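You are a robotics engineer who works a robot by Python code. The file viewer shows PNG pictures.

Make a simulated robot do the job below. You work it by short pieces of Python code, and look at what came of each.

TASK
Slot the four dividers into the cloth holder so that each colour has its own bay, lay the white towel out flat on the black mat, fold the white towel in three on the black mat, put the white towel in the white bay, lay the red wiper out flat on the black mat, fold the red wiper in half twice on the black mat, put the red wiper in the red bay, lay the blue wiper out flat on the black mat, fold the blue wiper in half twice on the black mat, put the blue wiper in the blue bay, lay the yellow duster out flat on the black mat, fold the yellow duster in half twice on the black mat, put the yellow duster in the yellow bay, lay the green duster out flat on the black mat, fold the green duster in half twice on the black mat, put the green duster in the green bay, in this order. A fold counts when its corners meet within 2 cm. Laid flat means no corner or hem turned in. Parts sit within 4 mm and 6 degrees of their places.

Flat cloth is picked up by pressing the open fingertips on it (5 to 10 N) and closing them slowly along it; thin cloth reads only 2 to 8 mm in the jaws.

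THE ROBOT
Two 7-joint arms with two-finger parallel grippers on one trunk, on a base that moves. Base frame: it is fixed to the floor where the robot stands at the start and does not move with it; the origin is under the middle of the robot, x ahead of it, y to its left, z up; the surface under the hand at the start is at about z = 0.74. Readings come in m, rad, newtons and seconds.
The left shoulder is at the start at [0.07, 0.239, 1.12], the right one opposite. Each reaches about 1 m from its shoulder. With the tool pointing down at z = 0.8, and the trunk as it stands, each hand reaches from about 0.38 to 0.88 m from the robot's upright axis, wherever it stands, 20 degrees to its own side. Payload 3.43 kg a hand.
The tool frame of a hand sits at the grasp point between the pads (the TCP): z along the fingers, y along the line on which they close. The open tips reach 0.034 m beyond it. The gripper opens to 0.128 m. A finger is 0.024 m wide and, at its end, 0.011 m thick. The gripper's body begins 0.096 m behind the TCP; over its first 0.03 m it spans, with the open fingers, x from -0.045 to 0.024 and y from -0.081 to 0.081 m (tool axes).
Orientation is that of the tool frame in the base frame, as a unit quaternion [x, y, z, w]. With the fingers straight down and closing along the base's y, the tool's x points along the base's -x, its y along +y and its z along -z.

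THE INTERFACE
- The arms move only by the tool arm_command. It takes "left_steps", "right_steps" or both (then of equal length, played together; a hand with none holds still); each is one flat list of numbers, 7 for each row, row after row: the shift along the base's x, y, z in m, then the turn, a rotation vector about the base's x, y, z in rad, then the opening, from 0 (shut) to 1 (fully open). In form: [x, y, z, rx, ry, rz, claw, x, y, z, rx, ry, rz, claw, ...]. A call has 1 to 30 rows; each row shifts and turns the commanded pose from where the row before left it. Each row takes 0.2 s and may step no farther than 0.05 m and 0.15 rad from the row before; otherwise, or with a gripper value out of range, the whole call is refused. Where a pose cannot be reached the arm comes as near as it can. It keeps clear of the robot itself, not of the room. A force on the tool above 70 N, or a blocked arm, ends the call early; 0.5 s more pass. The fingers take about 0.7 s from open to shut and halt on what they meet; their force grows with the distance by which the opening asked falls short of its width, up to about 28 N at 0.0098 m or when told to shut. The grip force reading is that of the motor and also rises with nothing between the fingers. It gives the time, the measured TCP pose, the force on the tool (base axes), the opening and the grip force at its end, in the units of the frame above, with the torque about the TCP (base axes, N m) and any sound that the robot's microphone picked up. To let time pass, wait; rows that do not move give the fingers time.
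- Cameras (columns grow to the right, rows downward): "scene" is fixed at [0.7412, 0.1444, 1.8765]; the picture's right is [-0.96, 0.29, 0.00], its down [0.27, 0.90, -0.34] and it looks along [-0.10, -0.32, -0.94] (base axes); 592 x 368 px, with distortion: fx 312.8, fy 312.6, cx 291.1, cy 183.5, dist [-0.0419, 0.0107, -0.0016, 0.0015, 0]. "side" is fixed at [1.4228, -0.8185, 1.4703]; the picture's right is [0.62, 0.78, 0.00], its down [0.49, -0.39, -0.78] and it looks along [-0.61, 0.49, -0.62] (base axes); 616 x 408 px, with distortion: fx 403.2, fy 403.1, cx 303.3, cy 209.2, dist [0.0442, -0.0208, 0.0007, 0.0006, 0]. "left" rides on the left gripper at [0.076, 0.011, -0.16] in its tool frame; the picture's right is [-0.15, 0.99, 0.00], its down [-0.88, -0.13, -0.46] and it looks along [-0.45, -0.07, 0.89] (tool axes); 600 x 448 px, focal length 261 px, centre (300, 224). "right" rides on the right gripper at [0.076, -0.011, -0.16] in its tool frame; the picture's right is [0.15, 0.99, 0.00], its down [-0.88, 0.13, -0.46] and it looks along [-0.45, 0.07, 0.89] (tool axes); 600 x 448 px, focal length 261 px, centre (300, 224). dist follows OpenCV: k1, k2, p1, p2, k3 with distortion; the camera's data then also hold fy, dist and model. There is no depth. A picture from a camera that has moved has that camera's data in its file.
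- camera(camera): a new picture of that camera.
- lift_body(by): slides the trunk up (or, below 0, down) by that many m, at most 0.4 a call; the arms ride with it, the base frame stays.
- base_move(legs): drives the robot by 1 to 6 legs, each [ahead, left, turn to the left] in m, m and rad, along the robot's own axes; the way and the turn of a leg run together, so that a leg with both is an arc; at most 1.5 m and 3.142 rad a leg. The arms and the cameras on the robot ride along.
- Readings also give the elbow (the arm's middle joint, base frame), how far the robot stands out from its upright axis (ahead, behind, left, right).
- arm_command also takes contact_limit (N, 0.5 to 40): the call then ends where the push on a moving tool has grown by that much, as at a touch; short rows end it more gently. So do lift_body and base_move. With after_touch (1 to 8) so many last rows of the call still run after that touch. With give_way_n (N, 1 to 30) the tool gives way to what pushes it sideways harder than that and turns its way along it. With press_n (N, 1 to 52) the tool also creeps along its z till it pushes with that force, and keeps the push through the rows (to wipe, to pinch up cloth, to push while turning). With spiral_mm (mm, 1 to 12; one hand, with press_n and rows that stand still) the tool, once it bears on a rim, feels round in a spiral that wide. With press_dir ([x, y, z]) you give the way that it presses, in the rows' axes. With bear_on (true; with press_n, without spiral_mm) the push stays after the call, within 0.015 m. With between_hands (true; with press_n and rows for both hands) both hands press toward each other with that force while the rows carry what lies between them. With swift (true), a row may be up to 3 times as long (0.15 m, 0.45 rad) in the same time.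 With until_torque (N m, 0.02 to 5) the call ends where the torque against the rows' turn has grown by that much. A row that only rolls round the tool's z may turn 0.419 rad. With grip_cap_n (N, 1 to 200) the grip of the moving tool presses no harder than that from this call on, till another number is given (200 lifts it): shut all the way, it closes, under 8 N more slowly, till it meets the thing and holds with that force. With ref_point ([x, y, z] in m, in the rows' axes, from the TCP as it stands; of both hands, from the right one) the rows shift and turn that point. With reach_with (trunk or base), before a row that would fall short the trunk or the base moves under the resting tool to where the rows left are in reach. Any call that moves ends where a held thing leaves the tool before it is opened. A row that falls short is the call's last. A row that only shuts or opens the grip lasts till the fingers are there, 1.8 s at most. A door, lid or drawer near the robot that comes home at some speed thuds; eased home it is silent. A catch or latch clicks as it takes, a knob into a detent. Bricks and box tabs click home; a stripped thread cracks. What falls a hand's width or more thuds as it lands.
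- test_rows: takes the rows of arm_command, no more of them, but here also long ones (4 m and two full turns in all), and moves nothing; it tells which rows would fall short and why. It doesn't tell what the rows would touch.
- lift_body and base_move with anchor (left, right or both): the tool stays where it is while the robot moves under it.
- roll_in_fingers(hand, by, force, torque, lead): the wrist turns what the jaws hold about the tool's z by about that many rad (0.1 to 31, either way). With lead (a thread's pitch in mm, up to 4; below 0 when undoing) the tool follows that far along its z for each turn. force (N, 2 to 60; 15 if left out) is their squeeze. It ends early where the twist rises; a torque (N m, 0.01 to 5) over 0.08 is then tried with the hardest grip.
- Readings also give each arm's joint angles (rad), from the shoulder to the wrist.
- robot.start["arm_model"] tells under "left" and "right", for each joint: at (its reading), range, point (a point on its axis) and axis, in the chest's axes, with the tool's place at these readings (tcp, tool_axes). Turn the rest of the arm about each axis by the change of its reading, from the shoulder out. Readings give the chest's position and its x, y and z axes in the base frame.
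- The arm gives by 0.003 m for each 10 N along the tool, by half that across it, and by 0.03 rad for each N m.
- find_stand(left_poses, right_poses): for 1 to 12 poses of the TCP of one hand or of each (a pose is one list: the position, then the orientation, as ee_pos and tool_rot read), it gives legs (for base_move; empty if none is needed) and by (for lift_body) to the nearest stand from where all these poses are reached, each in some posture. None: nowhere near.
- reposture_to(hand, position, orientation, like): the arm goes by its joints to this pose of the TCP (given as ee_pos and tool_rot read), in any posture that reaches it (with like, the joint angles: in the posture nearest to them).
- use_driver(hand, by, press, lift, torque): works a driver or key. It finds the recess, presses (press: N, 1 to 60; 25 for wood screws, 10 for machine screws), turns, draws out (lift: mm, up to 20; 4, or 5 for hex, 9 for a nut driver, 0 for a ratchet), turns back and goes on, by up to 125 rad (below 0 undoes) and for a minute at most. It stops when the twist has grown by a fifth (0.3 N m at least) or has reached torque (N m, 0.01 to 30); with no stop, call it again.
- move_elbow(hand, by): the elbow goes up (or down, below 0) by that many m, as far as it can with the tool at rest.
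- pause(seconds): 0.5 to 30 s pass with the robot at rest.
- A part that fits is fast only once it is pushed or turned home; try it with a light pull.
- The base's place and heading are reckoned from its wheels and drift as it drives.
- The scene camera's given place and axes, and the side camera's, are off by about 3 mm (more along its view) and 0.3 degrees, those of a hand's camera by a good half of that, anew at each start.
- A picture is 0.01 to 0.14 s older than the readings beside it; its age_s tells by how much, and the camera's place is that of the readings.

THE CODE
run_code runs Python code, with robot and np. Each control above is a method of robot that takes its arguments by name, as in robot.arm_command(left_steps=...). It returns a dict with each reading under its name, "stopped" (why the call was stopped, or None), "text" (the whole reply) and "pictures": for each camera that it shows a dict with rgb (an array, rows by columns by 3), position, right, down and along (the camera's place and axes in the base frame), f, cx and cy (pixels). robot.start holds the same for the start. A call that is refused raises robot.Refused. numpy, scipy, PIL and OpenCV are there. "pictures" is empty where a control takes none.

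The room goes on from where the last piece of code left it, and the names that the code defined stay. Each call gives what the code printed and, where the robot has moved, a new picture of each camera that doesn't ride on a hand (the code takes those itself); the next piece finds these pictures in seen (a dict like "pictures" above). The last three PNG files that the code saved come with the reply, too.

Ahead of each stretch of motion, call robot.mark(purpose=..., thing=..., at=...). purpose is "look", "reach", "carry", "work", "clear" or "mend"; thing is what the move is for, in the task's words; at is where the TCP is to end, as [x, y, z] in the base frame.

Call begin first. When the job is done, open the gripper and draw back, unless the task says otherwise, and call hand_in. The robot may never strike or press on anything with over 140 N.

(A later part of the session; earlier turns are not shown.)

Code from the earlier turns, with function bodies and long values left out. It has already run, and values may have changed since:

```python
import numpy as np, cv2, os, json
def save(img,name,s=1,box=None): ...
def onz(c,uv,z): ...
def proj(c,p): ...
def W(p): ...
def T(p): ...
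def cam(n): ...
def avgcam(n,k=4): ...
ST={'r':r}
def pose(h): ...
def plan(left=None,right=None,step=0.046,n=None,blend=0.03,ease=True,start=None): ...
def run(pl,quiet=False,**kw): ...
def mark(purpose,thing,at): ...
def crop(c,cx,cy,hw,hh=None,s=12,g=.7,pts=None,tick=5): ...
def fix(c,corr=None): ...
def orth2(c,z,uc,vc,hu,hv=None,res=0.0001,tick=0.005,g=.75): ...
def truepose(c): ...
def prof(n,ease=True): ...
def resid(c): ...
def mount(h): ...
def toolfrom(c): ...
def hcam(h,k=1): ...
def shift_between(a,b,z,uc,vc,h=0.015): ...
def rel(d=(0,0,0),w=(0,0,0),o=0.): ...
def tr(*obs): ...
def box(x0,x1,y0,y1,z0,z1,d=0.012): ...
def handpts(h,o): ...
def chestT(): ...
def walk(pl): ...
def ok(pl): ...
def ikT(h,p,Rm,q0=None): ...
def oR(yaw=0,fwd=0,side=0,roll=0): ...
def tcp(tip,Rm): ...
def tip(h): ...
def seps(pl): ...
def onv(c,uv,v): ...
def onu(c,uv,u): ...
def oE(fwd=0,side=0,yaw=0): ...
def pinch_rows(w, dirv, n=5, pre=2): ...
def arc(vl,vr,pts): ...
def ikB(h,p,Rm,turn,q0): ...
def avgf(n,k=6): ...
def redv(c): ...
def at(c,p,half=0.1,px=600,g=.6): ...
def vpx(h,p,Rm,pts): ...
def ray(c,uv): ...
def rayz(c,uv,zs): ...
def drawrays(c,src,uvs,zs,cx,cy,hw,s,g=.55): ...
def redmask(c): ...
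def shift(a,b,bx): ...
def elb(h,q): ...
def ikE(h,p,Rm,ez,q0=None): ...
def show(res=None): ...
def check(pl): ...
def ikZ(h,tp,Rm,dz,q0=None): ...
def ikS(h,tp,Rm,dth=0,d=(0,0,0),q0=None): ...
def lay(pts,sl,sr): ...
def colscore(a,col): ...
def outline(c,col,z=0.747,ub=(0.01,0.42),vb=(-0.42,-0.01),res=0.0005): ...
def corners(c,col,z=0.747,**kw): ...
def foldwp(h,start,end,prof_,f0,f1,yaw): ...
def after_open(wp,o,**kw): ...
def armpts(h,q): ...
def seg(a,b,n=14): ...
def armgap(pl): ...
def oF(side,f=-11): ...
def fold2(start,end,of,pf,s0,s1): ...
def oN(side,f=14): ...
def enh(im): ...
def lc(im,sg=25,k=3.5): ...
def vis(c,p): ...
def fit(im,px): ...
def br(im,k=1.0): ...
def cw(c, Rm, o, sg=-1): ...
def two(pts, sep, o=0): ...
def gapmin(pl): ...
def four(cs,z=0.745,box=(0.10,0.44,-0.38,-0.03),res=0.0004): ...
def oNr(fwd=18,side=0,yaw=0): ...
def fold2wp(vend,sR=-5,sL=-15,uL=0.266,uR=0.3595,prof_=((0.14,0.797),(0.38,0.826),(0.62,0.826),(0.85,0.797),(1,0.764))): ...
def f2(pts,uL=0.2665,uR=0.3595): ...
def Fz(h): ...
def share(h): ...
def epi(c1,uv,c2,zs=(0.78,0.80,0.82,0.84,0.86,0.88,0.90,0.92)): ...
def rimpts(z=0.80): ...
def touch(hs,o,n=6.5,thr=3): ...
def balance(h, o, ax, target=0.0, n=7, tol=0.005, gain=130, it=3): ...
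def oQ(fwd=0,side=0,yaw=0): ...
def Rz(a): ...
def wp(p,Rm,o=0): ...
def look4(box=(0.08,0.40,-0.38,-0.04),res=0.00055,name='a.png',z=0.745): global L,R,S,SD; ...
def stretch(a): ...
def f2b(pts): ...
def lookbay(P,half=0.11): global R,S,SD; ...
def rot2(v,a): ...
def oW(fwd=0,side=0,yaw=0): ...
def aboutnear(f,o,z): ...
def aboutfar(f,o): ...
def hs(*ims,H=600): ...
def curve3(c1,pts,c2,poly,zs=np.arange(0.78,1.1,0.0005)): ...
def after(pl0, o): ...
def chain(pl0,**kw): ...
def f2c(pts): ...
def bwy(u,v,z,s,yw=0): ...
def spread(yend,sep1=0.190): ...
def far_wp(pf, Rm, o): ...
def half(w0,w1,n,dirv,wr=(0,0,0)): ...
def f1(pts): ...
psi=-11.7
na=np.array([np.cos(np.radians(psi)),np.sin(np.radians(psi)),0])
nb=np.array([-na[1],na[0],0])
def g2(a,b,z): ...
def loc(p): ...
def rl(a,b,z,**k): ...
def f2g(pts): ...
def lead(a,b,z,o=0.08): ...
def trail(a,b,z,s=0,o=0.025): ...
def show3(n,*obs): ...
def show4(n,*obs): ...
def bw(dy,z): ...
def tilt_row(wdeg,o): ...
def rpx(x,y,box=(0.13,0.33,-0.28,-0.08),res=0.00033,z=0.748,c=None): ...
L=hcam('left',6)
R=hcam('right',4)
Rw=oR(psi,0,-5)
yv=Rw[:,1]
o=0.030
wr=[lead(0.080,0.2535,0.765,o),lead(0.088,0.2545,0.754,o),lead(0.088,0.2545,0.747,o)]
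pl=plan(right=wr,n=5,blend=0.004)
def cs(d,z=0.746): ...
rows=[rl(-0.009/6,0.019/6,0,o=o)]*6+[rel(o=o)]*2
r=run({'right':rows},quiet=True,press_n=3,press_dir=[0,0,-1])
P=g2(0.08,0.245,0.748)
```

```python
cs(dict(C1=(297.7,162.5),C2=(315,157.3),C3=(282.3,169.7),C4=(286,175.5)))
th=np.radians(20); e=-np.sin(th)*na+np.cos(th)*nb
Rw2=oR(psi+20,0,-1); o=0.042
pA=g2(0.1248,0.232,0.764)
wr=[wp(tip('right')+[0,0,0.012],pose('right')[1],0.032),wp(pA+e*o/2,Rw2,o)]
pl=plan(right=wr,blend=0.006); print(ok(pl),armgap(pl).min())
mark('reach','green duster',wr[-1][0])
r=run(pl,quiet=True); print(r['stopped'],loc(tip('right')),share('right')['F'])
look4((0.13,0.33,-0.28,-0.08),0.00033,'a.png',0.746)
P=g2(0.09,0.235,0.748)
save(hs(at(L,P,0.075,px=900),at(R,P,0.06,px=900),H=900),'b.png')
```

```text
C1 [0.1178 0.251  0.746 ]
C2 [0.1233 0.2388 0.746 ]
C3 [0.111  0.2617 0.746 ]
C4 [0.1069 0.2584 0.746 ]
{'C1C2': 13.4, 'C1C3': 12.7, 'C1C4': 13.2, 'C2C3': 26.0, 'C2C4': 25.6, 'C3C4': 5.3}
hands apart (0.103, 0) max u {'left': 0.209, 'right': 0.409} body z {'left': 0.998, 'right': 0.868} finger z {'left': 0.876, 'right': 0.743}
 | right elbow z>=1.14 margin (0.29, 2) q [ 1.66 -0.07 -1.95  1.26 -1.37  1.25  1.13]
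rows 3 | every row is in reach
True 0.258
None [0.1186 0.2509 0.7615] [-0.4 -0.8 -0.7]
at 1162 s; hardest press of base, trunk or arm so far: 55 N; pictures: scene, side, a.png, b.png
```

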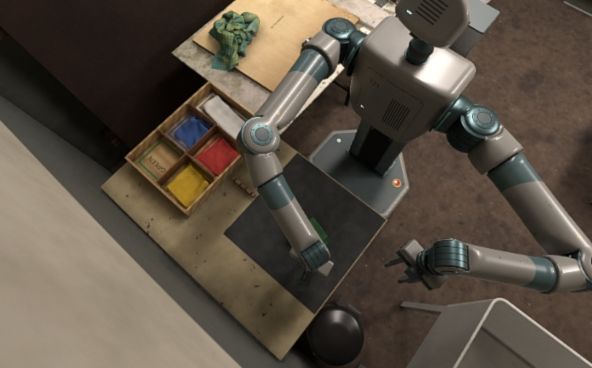

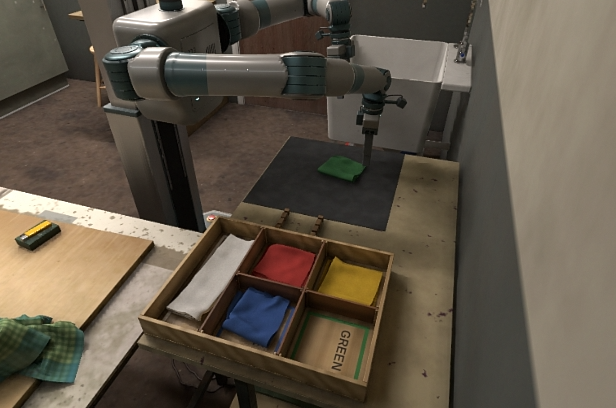

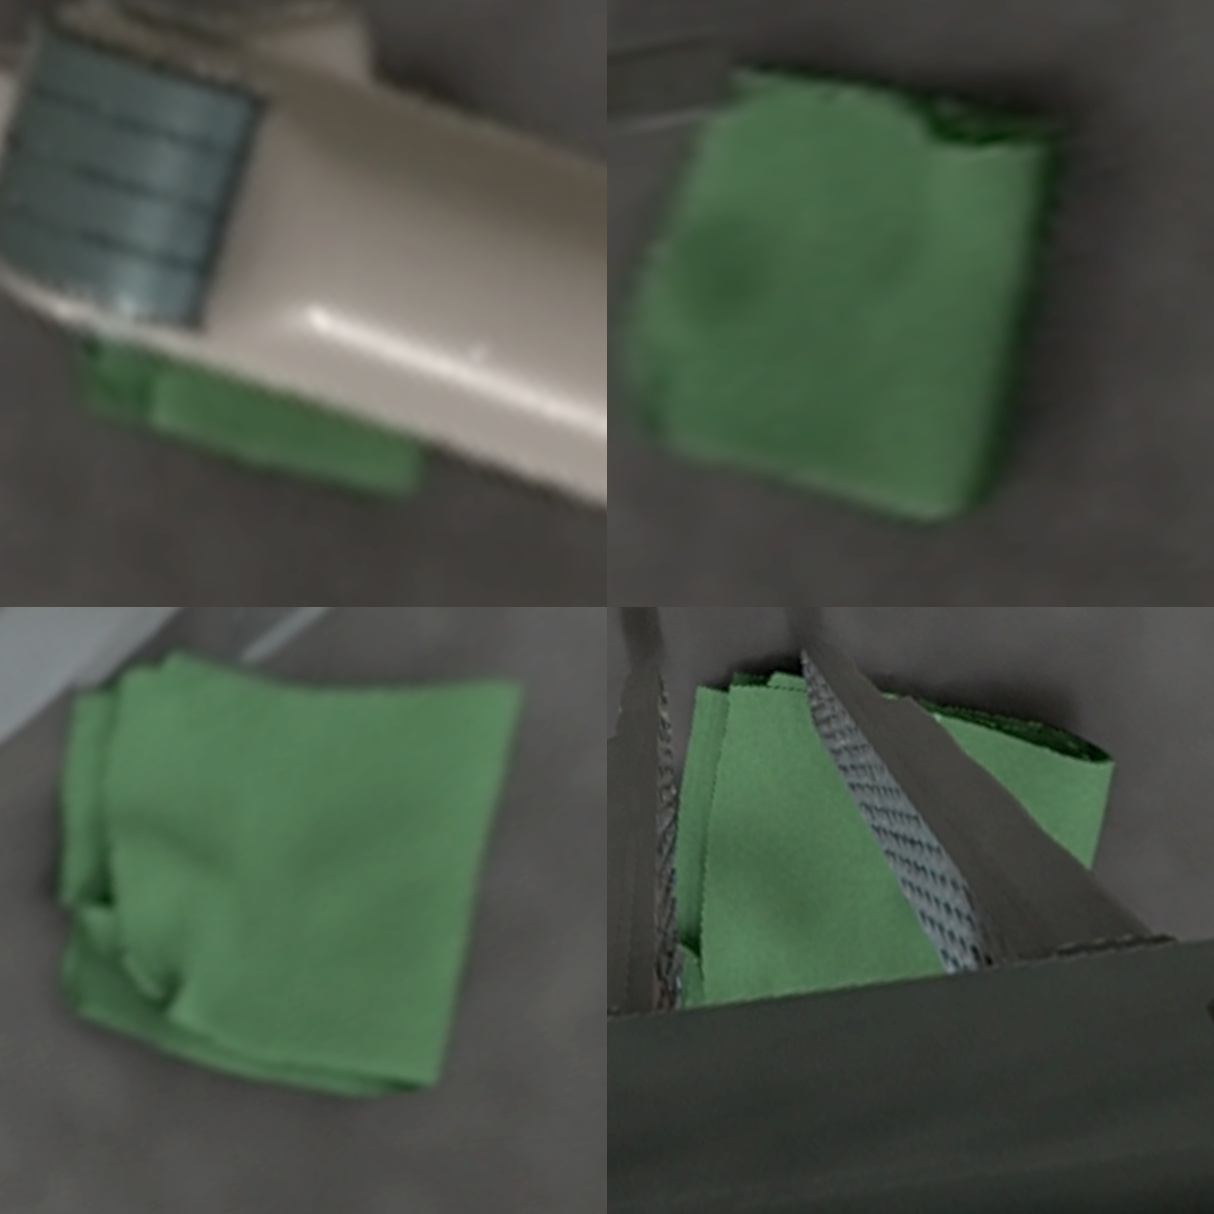

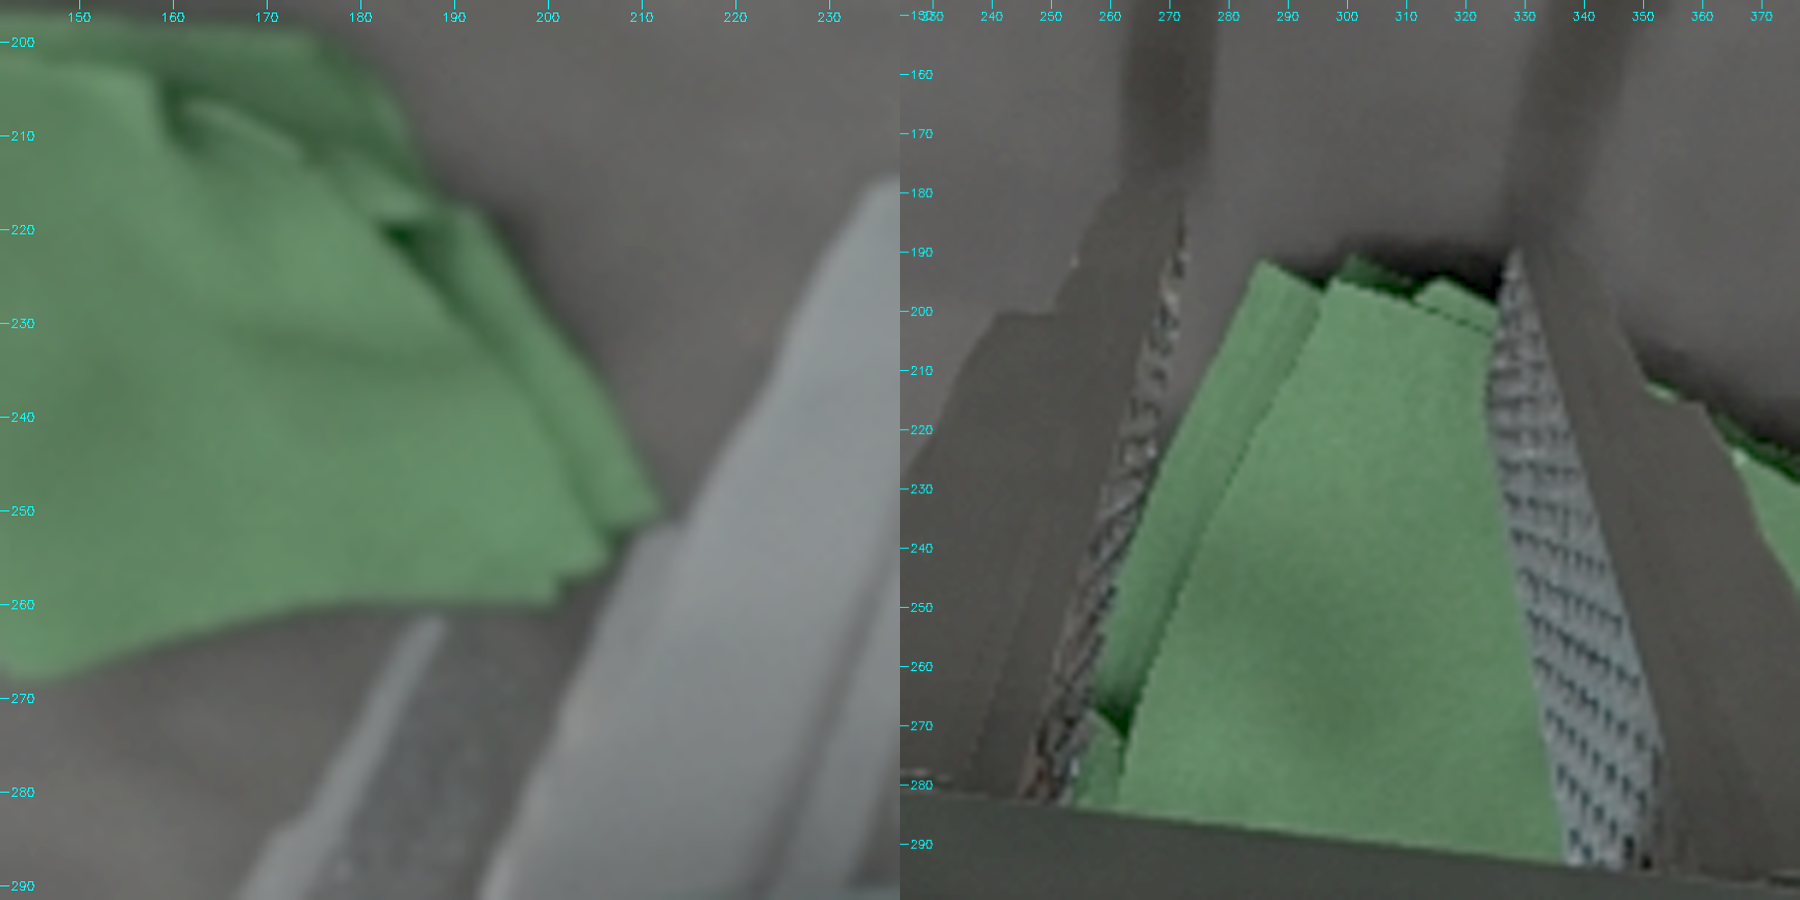

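```python
show3('C3',(R,(285.7,191.5)),(L,(212.5,250.5)))
show3('C4',(R,(297.7,194.3)),(L,(207,255.5)))
show3('C2',(R,(315.5,194.5)),(L,(201,260)))
show3('C1',(R,(301,190.7)),(L,(207,255.5)))
for z in (0.745,0.752): cs(dict(C1=(301,190.7),C2=(315.5,194.5),C3=(285.7,191.5),C4=(297.7,194.3),E4=(324,204.3),E2=(325,199.5)),z)
SD=avgcam('side',10); S=avgcam('scene',4)
save(hs(at(SD,g2(0.06,0.2,0.755),0.085,900),stretch(crop(R,305,205,30,s=14)),H=850),'a.png')
print(loc(T(fix(R)['position'])))
```

```text
C3 [ 0.3037 -0.109   0.7427] [0.1102 0.2628 0.7427] [1.63, 0.87]
C4 [ 0.3065 -0.119   0.7491] [0.115  0.2536 0.7491] [1.6, 0.85]
C2 [ 0.3114 -0.133   0.7513] [0.1226 0.2409 0.7513] [1.66, 0.87]
C1 [ 0.3091 -0.1214  0.7459] [0.118  0.2518 0.7459] [1.23, 0.65]
C1 [0.1172 0.2506 0.745 ]
C2 [0.1201 0.2379 0.745 ]
C3 [0.1104 0.2618 0.745 ]
C4 [0.113  0.2515 0.745 ]
E4 [0.1156 0.2267 0.745 ]
E2 [0.12   0.2283 0.745 ]
{'C1C2': 13.0, 'C1C3': 13.1, 'C1C4': 4.3, 'C1E4': 24.0, 'C1E2': 22.5, 'C2C3': 25.8, 'C2C4': 15.3, 'C2E4': 12.1, 'C2E2': 9.6, 'C3C4': 10.6, 'C3E4': 35.5, 'C3E2': 34.8, 'C4E4': 24.9, 'C4E2': 24.2, 'E4E2': 4.7}
C1 [0.1194 0.2519 0.752 ]
C2 [0.1222 0.2397 0.752 ]
C3 [0.1128 0.2628 0.752 ]
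C4 [0.1154 0.2528 0.752 ]
E4 [0.1179 0.2289 0.752 ]
E2 [0.1221 0.2304 0.752 ]
{'C1C2': 12.5, 'C1C3': 12.7, 'C1C4': 4.1, 'C1E4': 23.0, 'C1E2': 21.7, 'C2C3': 24.9, 'C2C4': 14.8, 'C2E4': 11.6, 'C2E2': 9.3, 'C3C4': 10.3, 'C3E4': 34.3, 'C3E2': 33.7, 'C4E4': 24.0, 'C4E2': 23.4, 'E4E2': 4.5}
[0.1843 0.2911 0.9556]
at 1162 s; hardest press of base, trunk or arm so far: 55 N; pictures: a.png
```

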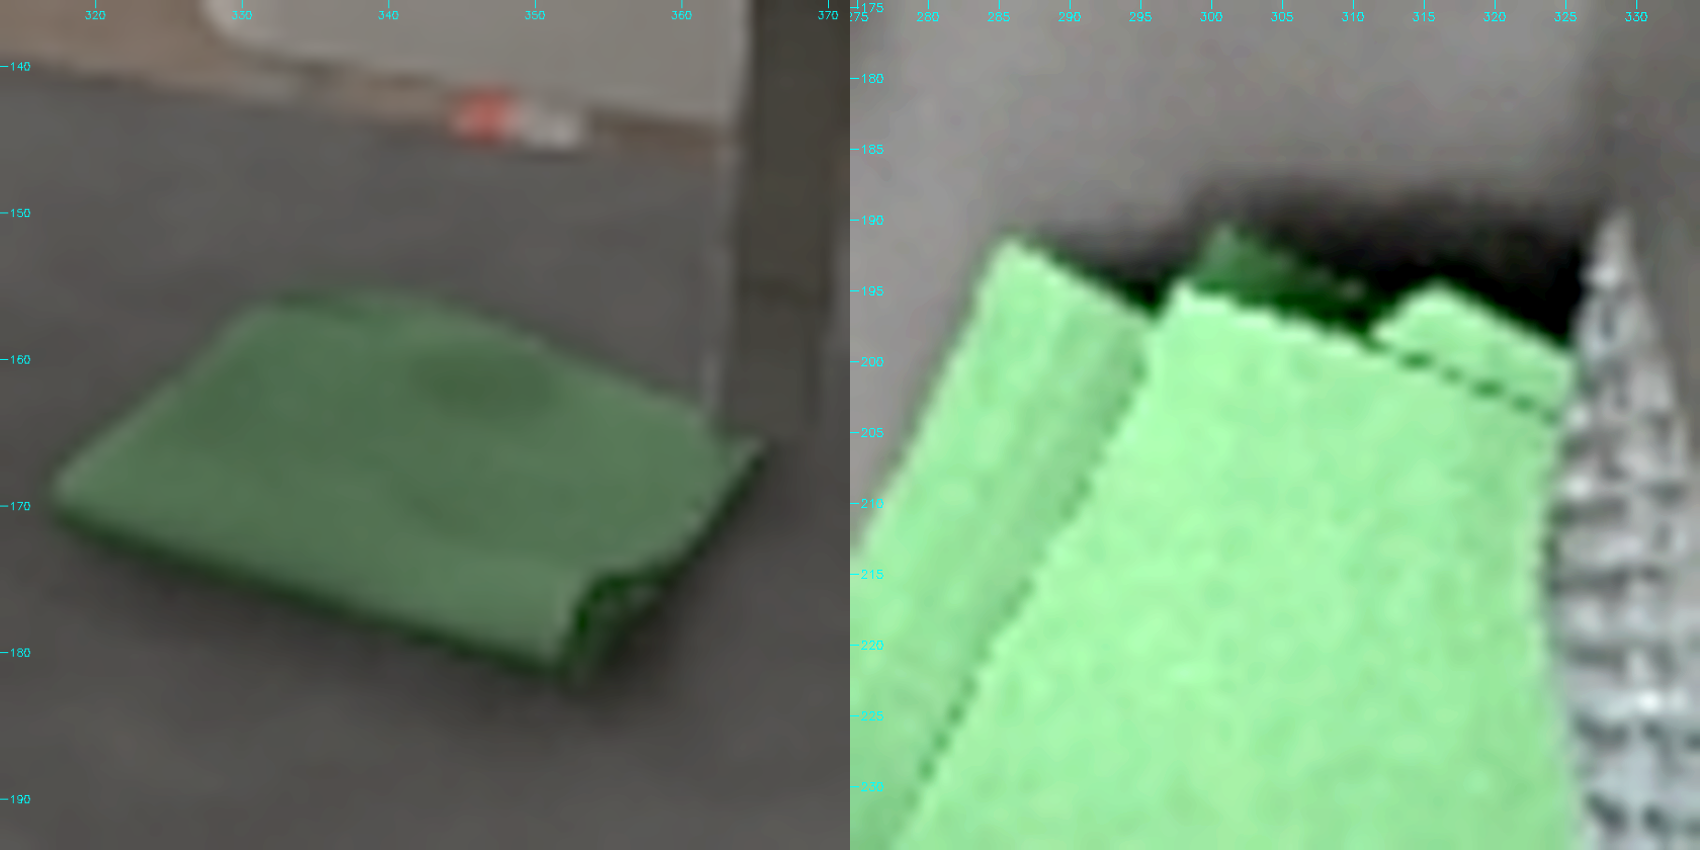

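```python
t_=np.cos(th)*na+np.sin(th)*nb
Rw2=oR(psi+20,4,0.7); o=0.040; print(Rw2.round(3))
c0=g2(0.1175,0.218,0.7535)+0.012*t_+e*o/2
wr=[wp(c0,Rw2,o)]
pl=plan(right=wr,n=3); print(ok(pl))
mark('reach','green duster',wr[-1][0])
r=run(pl,quiet=True); print(r['stopped'],loc(tip('right')),share('right')['F'])
def fcorners(o):
    p,Rq=pose('right'); c=tip('right'); out={}
    for nm,sy in (('A',1),('B',-1)):
        for nx,sx in (('n',1),('f',-1)):
            xs=Rq[:,0]*np.sign(-Rq[:,0]@na)   # toward the robot
            for ni,d in (('i',0),('o',0.011)):
                out[nm+nx+ni]=c+xs*sx*0.012+Rq[:,1]*sy*(o/2+d)
    return out
R=hcam('right',4); L=hcam('left',4)
fc=fcorners(ST['r']['right_opening'])
for k,v in fc.items(): print(k,loc(v))
pts=proj(fix(R),np.array([W(v) for v in fc.values()]))
save(hs(stretch(crop(R,305,205,45,s=10,pts=pts)),at(L,g2(0.10,0.235,0.75),0.05,900),H=900),'a.png')
```

```text
[[ 0.987  0.145  0.067]
 [ 0.144 -0.989  0.022]
 [ 0.07  -0.012 -0.997]]
hands apart (0.118, 0) max u {'left': 0.209, 'right': 0.412} body z {'left': 0.998, 'right': 0.879} finger z {'left': 0.876, 'right': 0.752}
 | right elbow z>=1.13 margin (0.34, 2) q [ 1.67 -0.01 -1.97  1.38 -1.45  1.16  1.21]
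rows 3 | every row is in reach
True
None [0.1211 0.242  0.755 ] [-0.5  0.7  0.1]
Ani [0.1166 0.2193 0.7539]
Ano [0.1204 0.209  0.7538]
Afi [0.1391 0.2275 0.7556]
Afo [0.1429 0.2171 0.7555]
Bni [0.103  0.2566 0.7544]
Bno [0.0992 0.2669 0.7545]
Bfi [0.1255 0.2648 0.7561]
Bfo [0.1217 0.2751 0.7562]
at 1163 s; hardest press of base, trunk or arm so far: 55 N; pictures: scene, side, a.png
```

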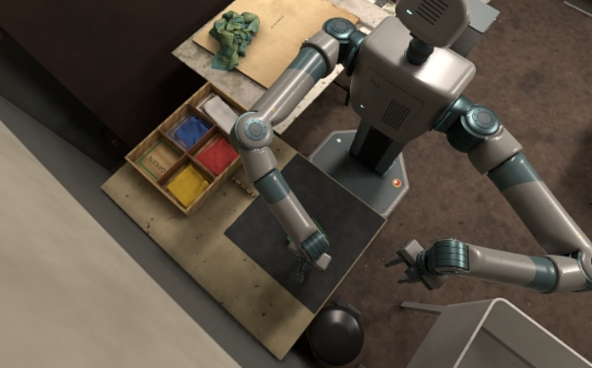

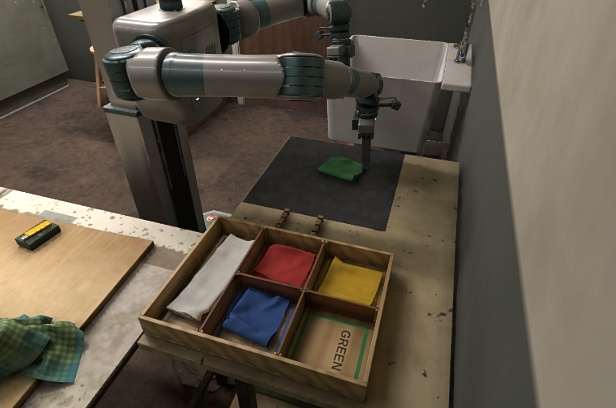

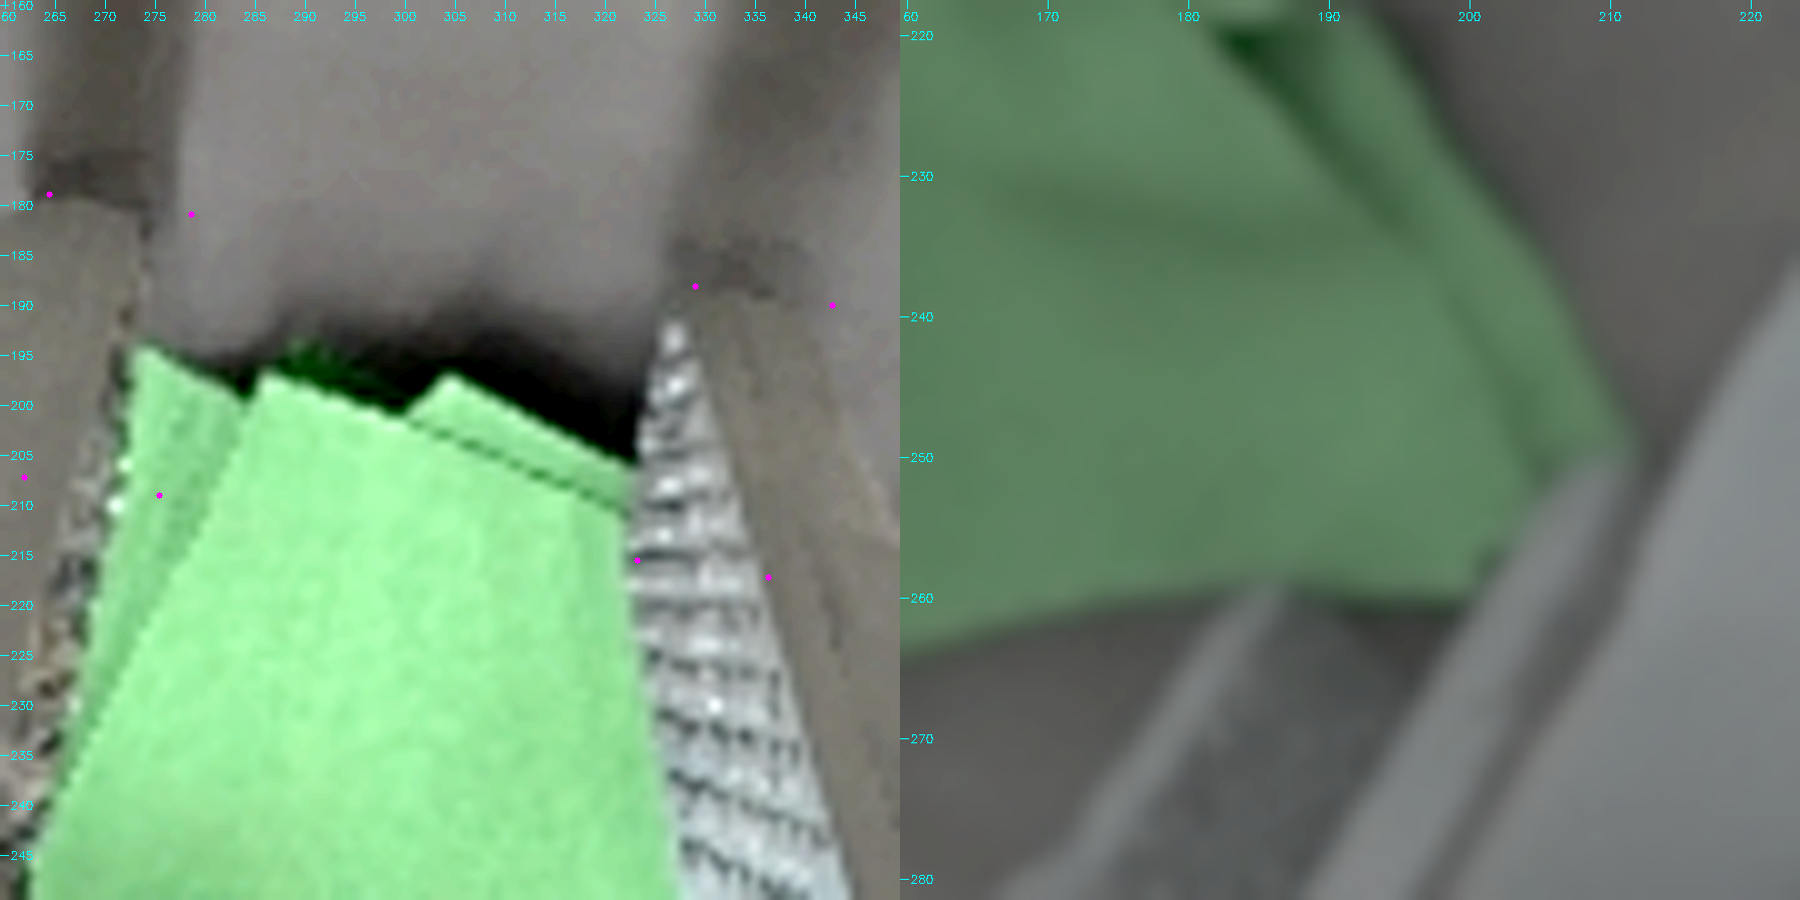

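```python
o=0.0345
mark('work','green duster',tcp(tip('right')-e*0.0027-[0,0,0.009],Rw2))
run({'right':[rel(-e*0.0027+[0,0,-0.002],o=o),rel((0,0,-0.0045),o=o)]},quiet=True)
touch(['right'],o,n=5,thr=3)
R=hcam('right',4); L=hcam('left',4)
fc=fcorners(ST['r']['right_opening']); print(ST['r']['right_opening'])
for k in ('Ani','Ano','Bni','Bno'): print(k,loc(fc[k]),fc[k][:2].round(4)-tip('right')[:2].round(4))
pts=proj(fix(R),np.array([W(v) for v in fc.values()]))
save(hs(stretch(crop(R,305,205,45,s=10,pts=pts)),at(L,g2(0.10,0.235,0.75),0.05,900),H=900),'a.png')
```

```text
right {'F': array([-0.2, -0.2,  5.1]), 'du': np.float64(-0.0049), 'dv': np.float64(-0.013)} [ 0.3107 -0.134   0.7469]
0.0348
Ani [0.1168 0.2193 0.7459] [-0.0093 -0.019 ]
Ano [0.1206 0.2089 0.7458] [-0.0077 -0.0299]
Bni [0.1049 0.252  0.7462] [-0.0144  0.0155]
Bno [0.1011 0.2623 0.7463] [-0.016   0.0263]
at 1165 s; hardest press of base, trunk or arm so far: 55 N; pictures: scene, side, a.png
```

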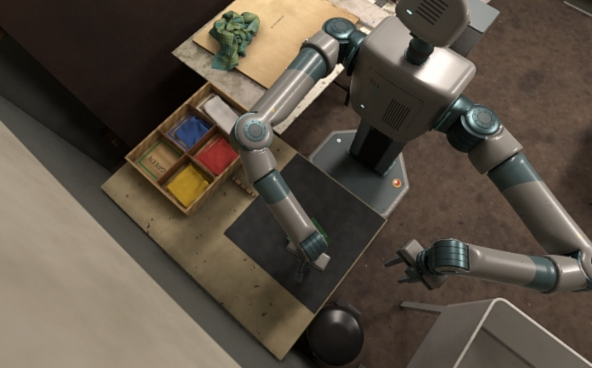

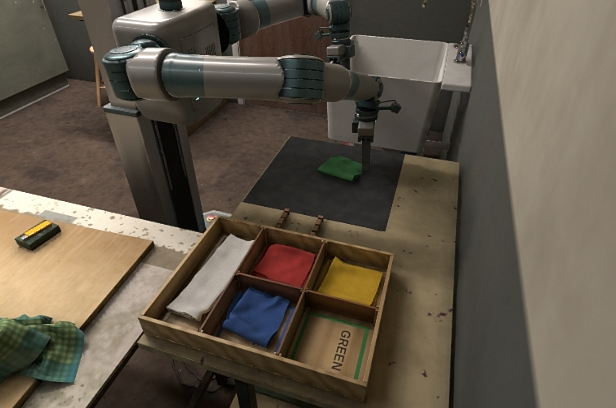

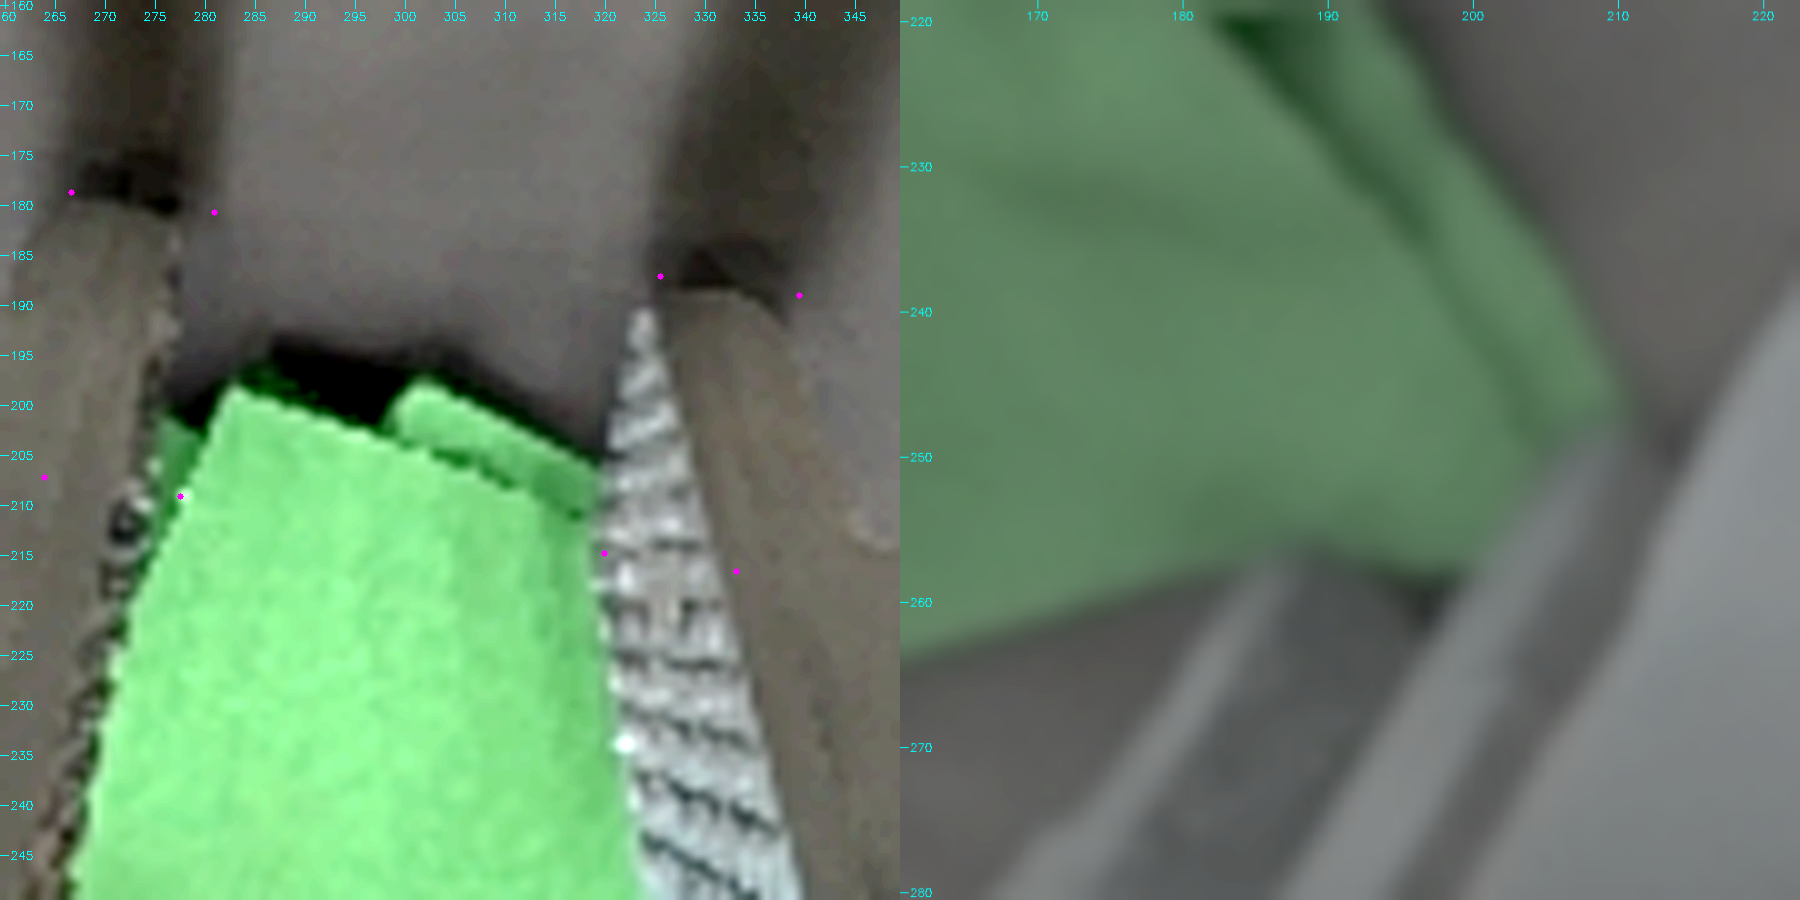

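```python
rows=[tilt_row(-t_*1.6,o)]+[rel(o=o)]*2
run({'right':rows},quiet=True,press_n=5,press_dir=[0,0,-1]); s_=share('right'); print(s_,loc(tip('right')))
if s_['dv']<-0.007:
    run({'right':[tilt_row(-t_*1.0,o)]+[rel(o=o)]*2},quiet=True,press_n=5,press_dir=[0,0,-1]); s_=share('right'); print(s_,loc(tip('right')))
o1=0.0265
run({'right':half(o,o1,2,e)+[rel(o=o1)]*2},quiet=True,press_n=5,press_dir=[0,0,-1]); print(share('right'),loc(tip('right')))
R=hcam('right',4); L=hcam('left',4)
fc=fcorners(ST['r']['right_opening']); print(ST['r']['right_opening'])
for k in ('Ani','Bni'): print(k,loc(fc[k]))
save(hs(stretch(crop(R,305,205,45,s=10)),at(L,g2(0.08,0.235,0.75),0.07,900),H=900),'a.png')
```

```text
{'F': array([-0.6, -0.5,  4.4]), 'du': np.float64(-0.002), 'dv': np.float64(-0.0099)} [0.1212 0.2395 0.7462]
{'F': array([-1.4, -1. ,  4.3]), 'du': np.float64(-0.0051), 'dv': np.float64(-0.0073)} [0.122  0.2395 0.7461]
{'F': array([ 0.6, -2. ,  5.3]), 'du': np.float64(-0.0102), 'dv': np.float64(-0.0157)} [0.1205 0.2422 0.7465]
0.0247
Ani [0.1134 0.2265 0.7461]
Bni [0.105  0.2497 0.7451]
at 1168 s; hardest press of base, trunk or arm so far: 55 N; pictures: scene, side, a.png
```

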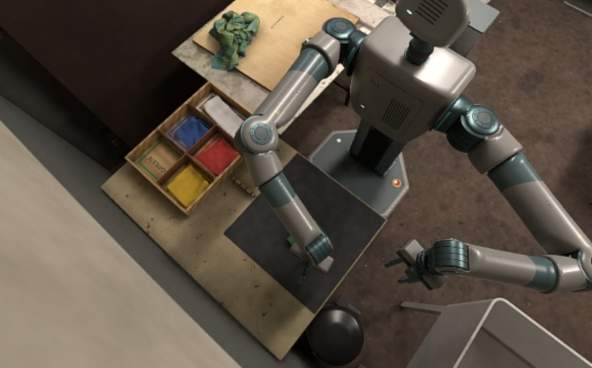

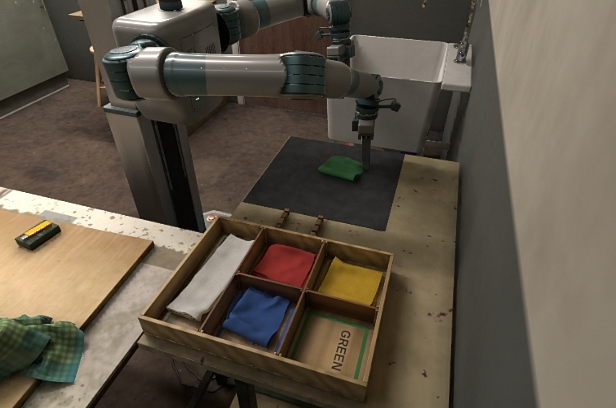

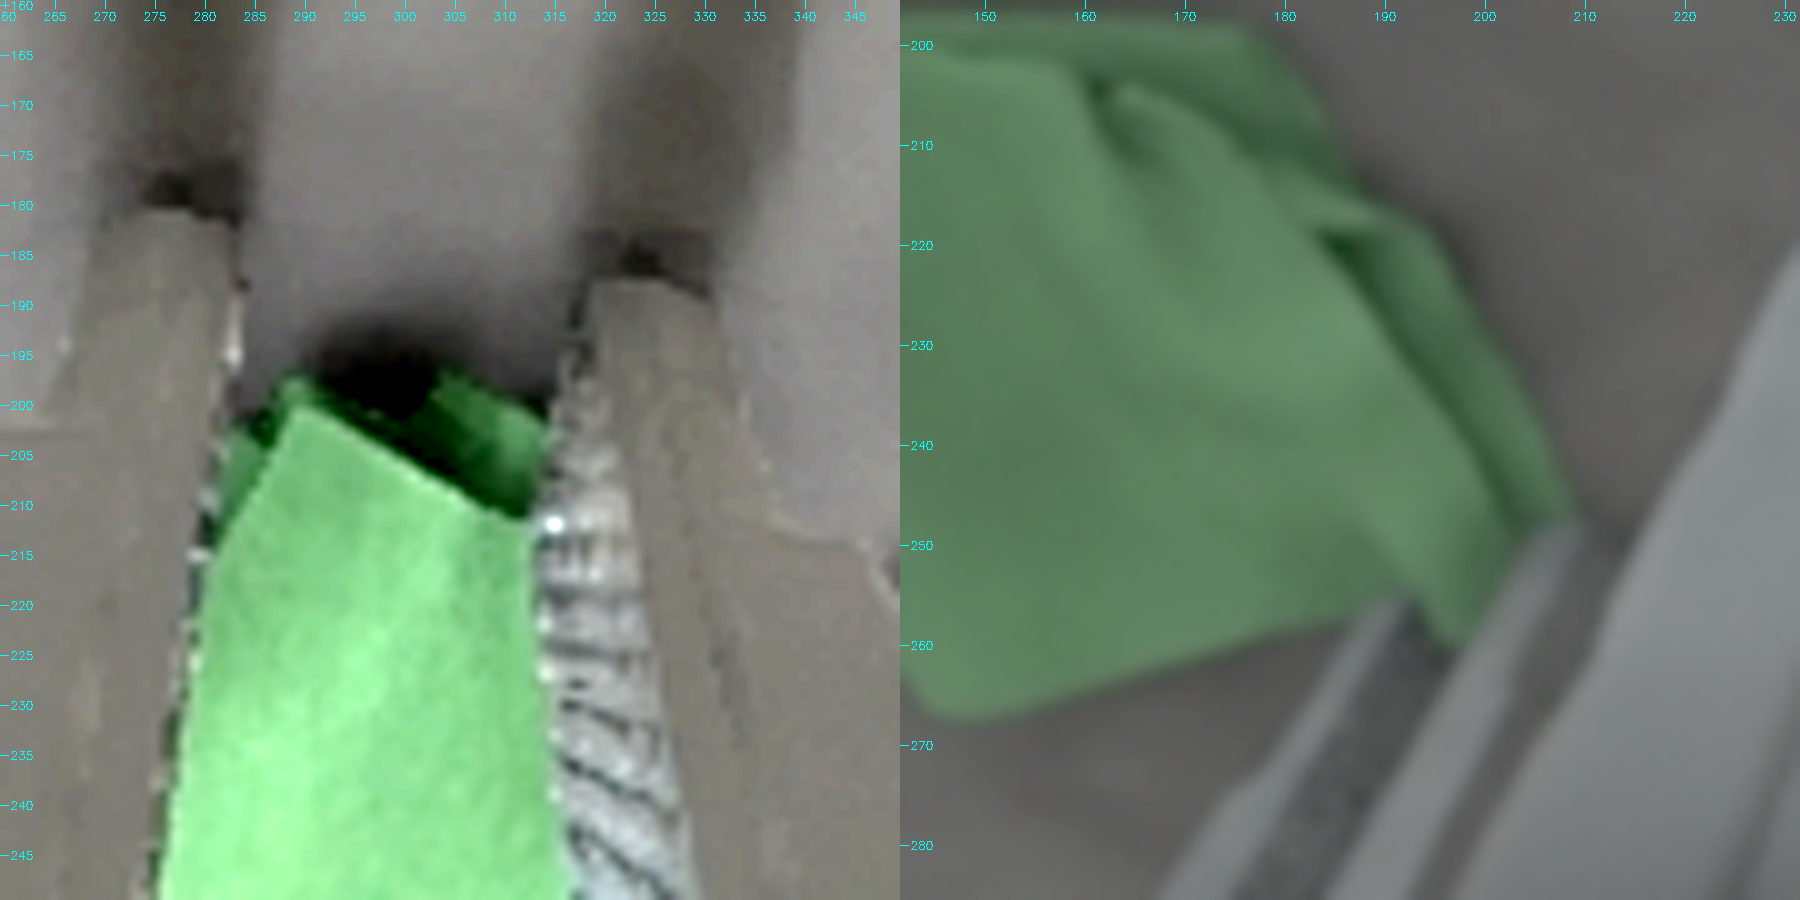

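```python
cs(dict(C1=(288.5,196.7),C2=(304.5,196.3),E2=(314,201.3),E3=(284,202.5),C4=(289.5,200),E4=(312.5,211.5)),0.7455)
save(hs(crop(R,300,205,25,s=18,g=0.45),at(L,g2(0.10,0.235,0.75),0.04,900),H=900),'a.png')
```

```text
C1 [0.1189 0.2504 0.7455]
C2 [0.1251 0.2393 0.7455]
E2 [0.1249 0.2305 0.7455]
E3 [0.113  0.2514 0.7455]
C4 [0.1168 0.2485 0.7455]
E4 [0.1168 0.2273 0.7455]
{'C1C2': 12.7, 'C1E2': 20.8, 'C1E3': 6.0, 'C1C4': 2.8, 'C1E4': 23.2, 'C2E2': 8.8, 'C2E3': 17.1, 'C2C4': 12.4, 'C2E4': 14.6, 'E2E3': 24.1, 'E2C4': 19.7, 'E2E4': 8.7, 'E3C4': 4.8, 'E3E4': 24.4, 'C4E4': 21.2}
at 1168 s; hardest press of base, trunk or arm so far: 55 N; pictures: a.png
```

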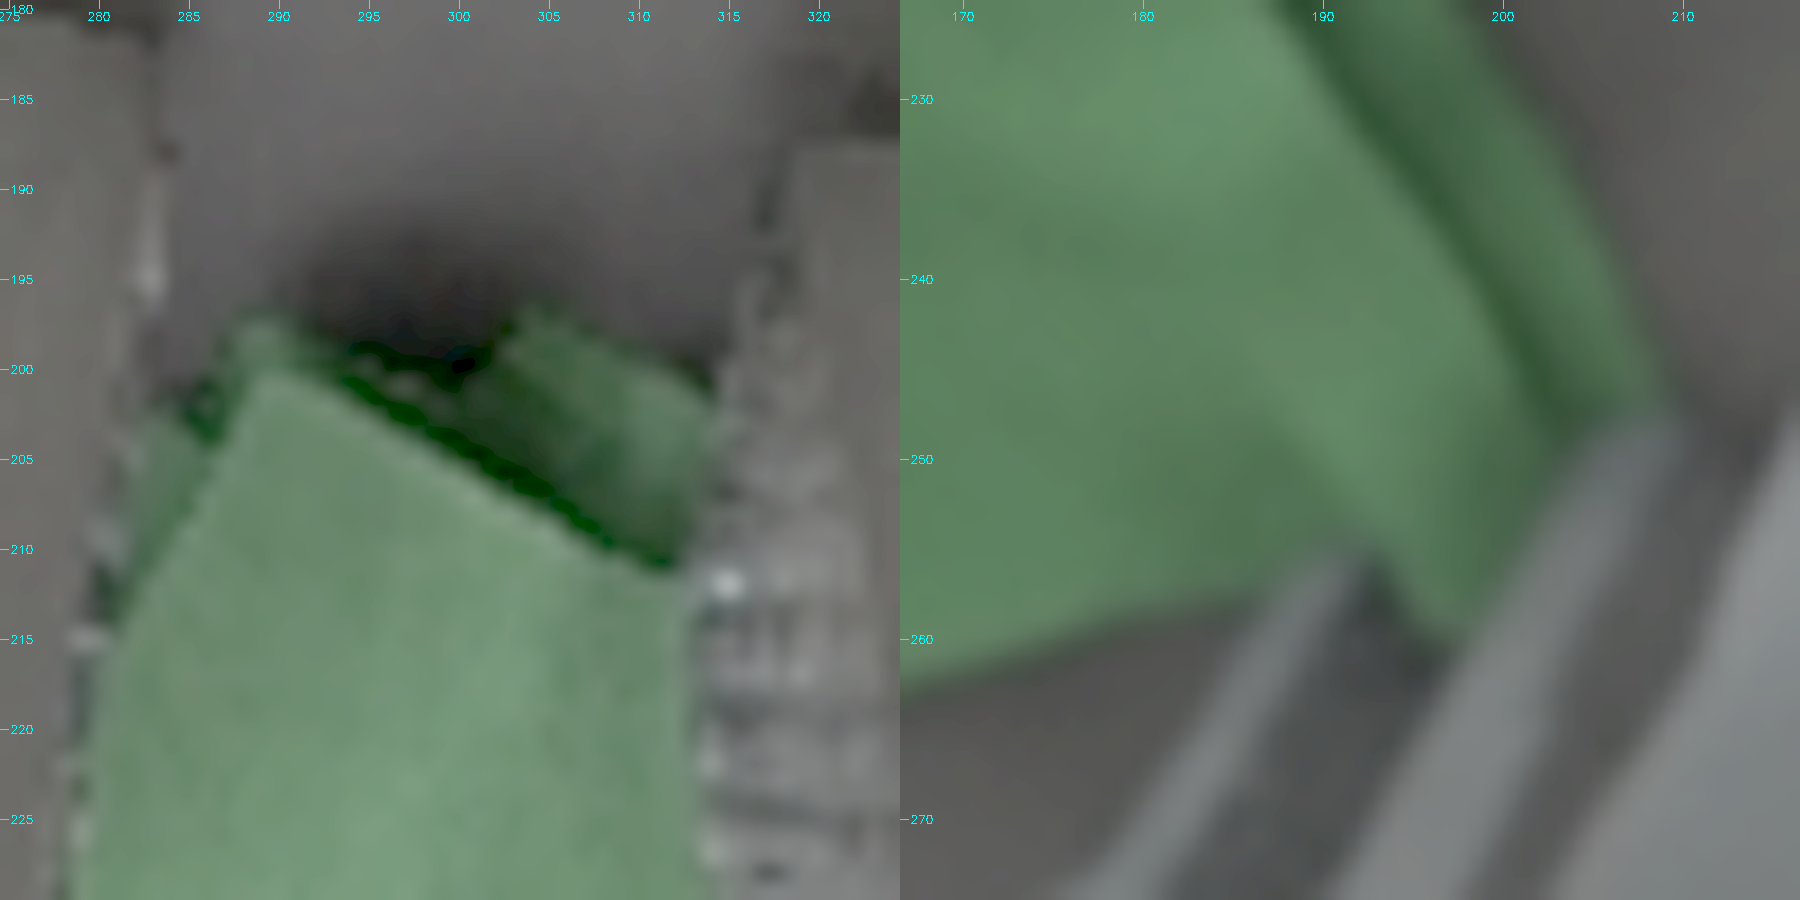

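```python
mark('work','green duster',tcp(tip('right')+0.004*na-0.0115*nb,pose('right')[1]))
rows=[tilt_row(-t_*0.8,o1)]+[rl(0.0035/4,-0.012/4,0,o=o1)]*4+[rel(o=o1)]*2
run({'right':rows},quiet=True,press_n=4,press_dir=[0,0,-1]); print(share('right'),loc(tip('right')))
R=hcam('right',4); L=hcam('left',4)
fc=fcorners(ST['r']['right_opening']); print(ST['r']['right_opening'])
for k in ('Ani','Bni'): print(k,loc(fc[k]))
save(hs(crop(R,300,205,45,s=10,g=0.5),at(L,g2(0.08,0.235,0.75),0.07,900),H=900),'a.png')
```

```text
{'F': array([-1.1,  0.9,  3.6]), 'du': np.float64(0.01), 'dv': np.float64(0.0115)} [0.1244 0.2321 0.7454]
0.0269
Ani [0.1178 0.2154 0.7451]
Bni [0.1086 0.2406 0.744 ]
at 1170 s; hardest press of base, trunk or arm so far: 55 N; pictures: scene, side, a.png
```

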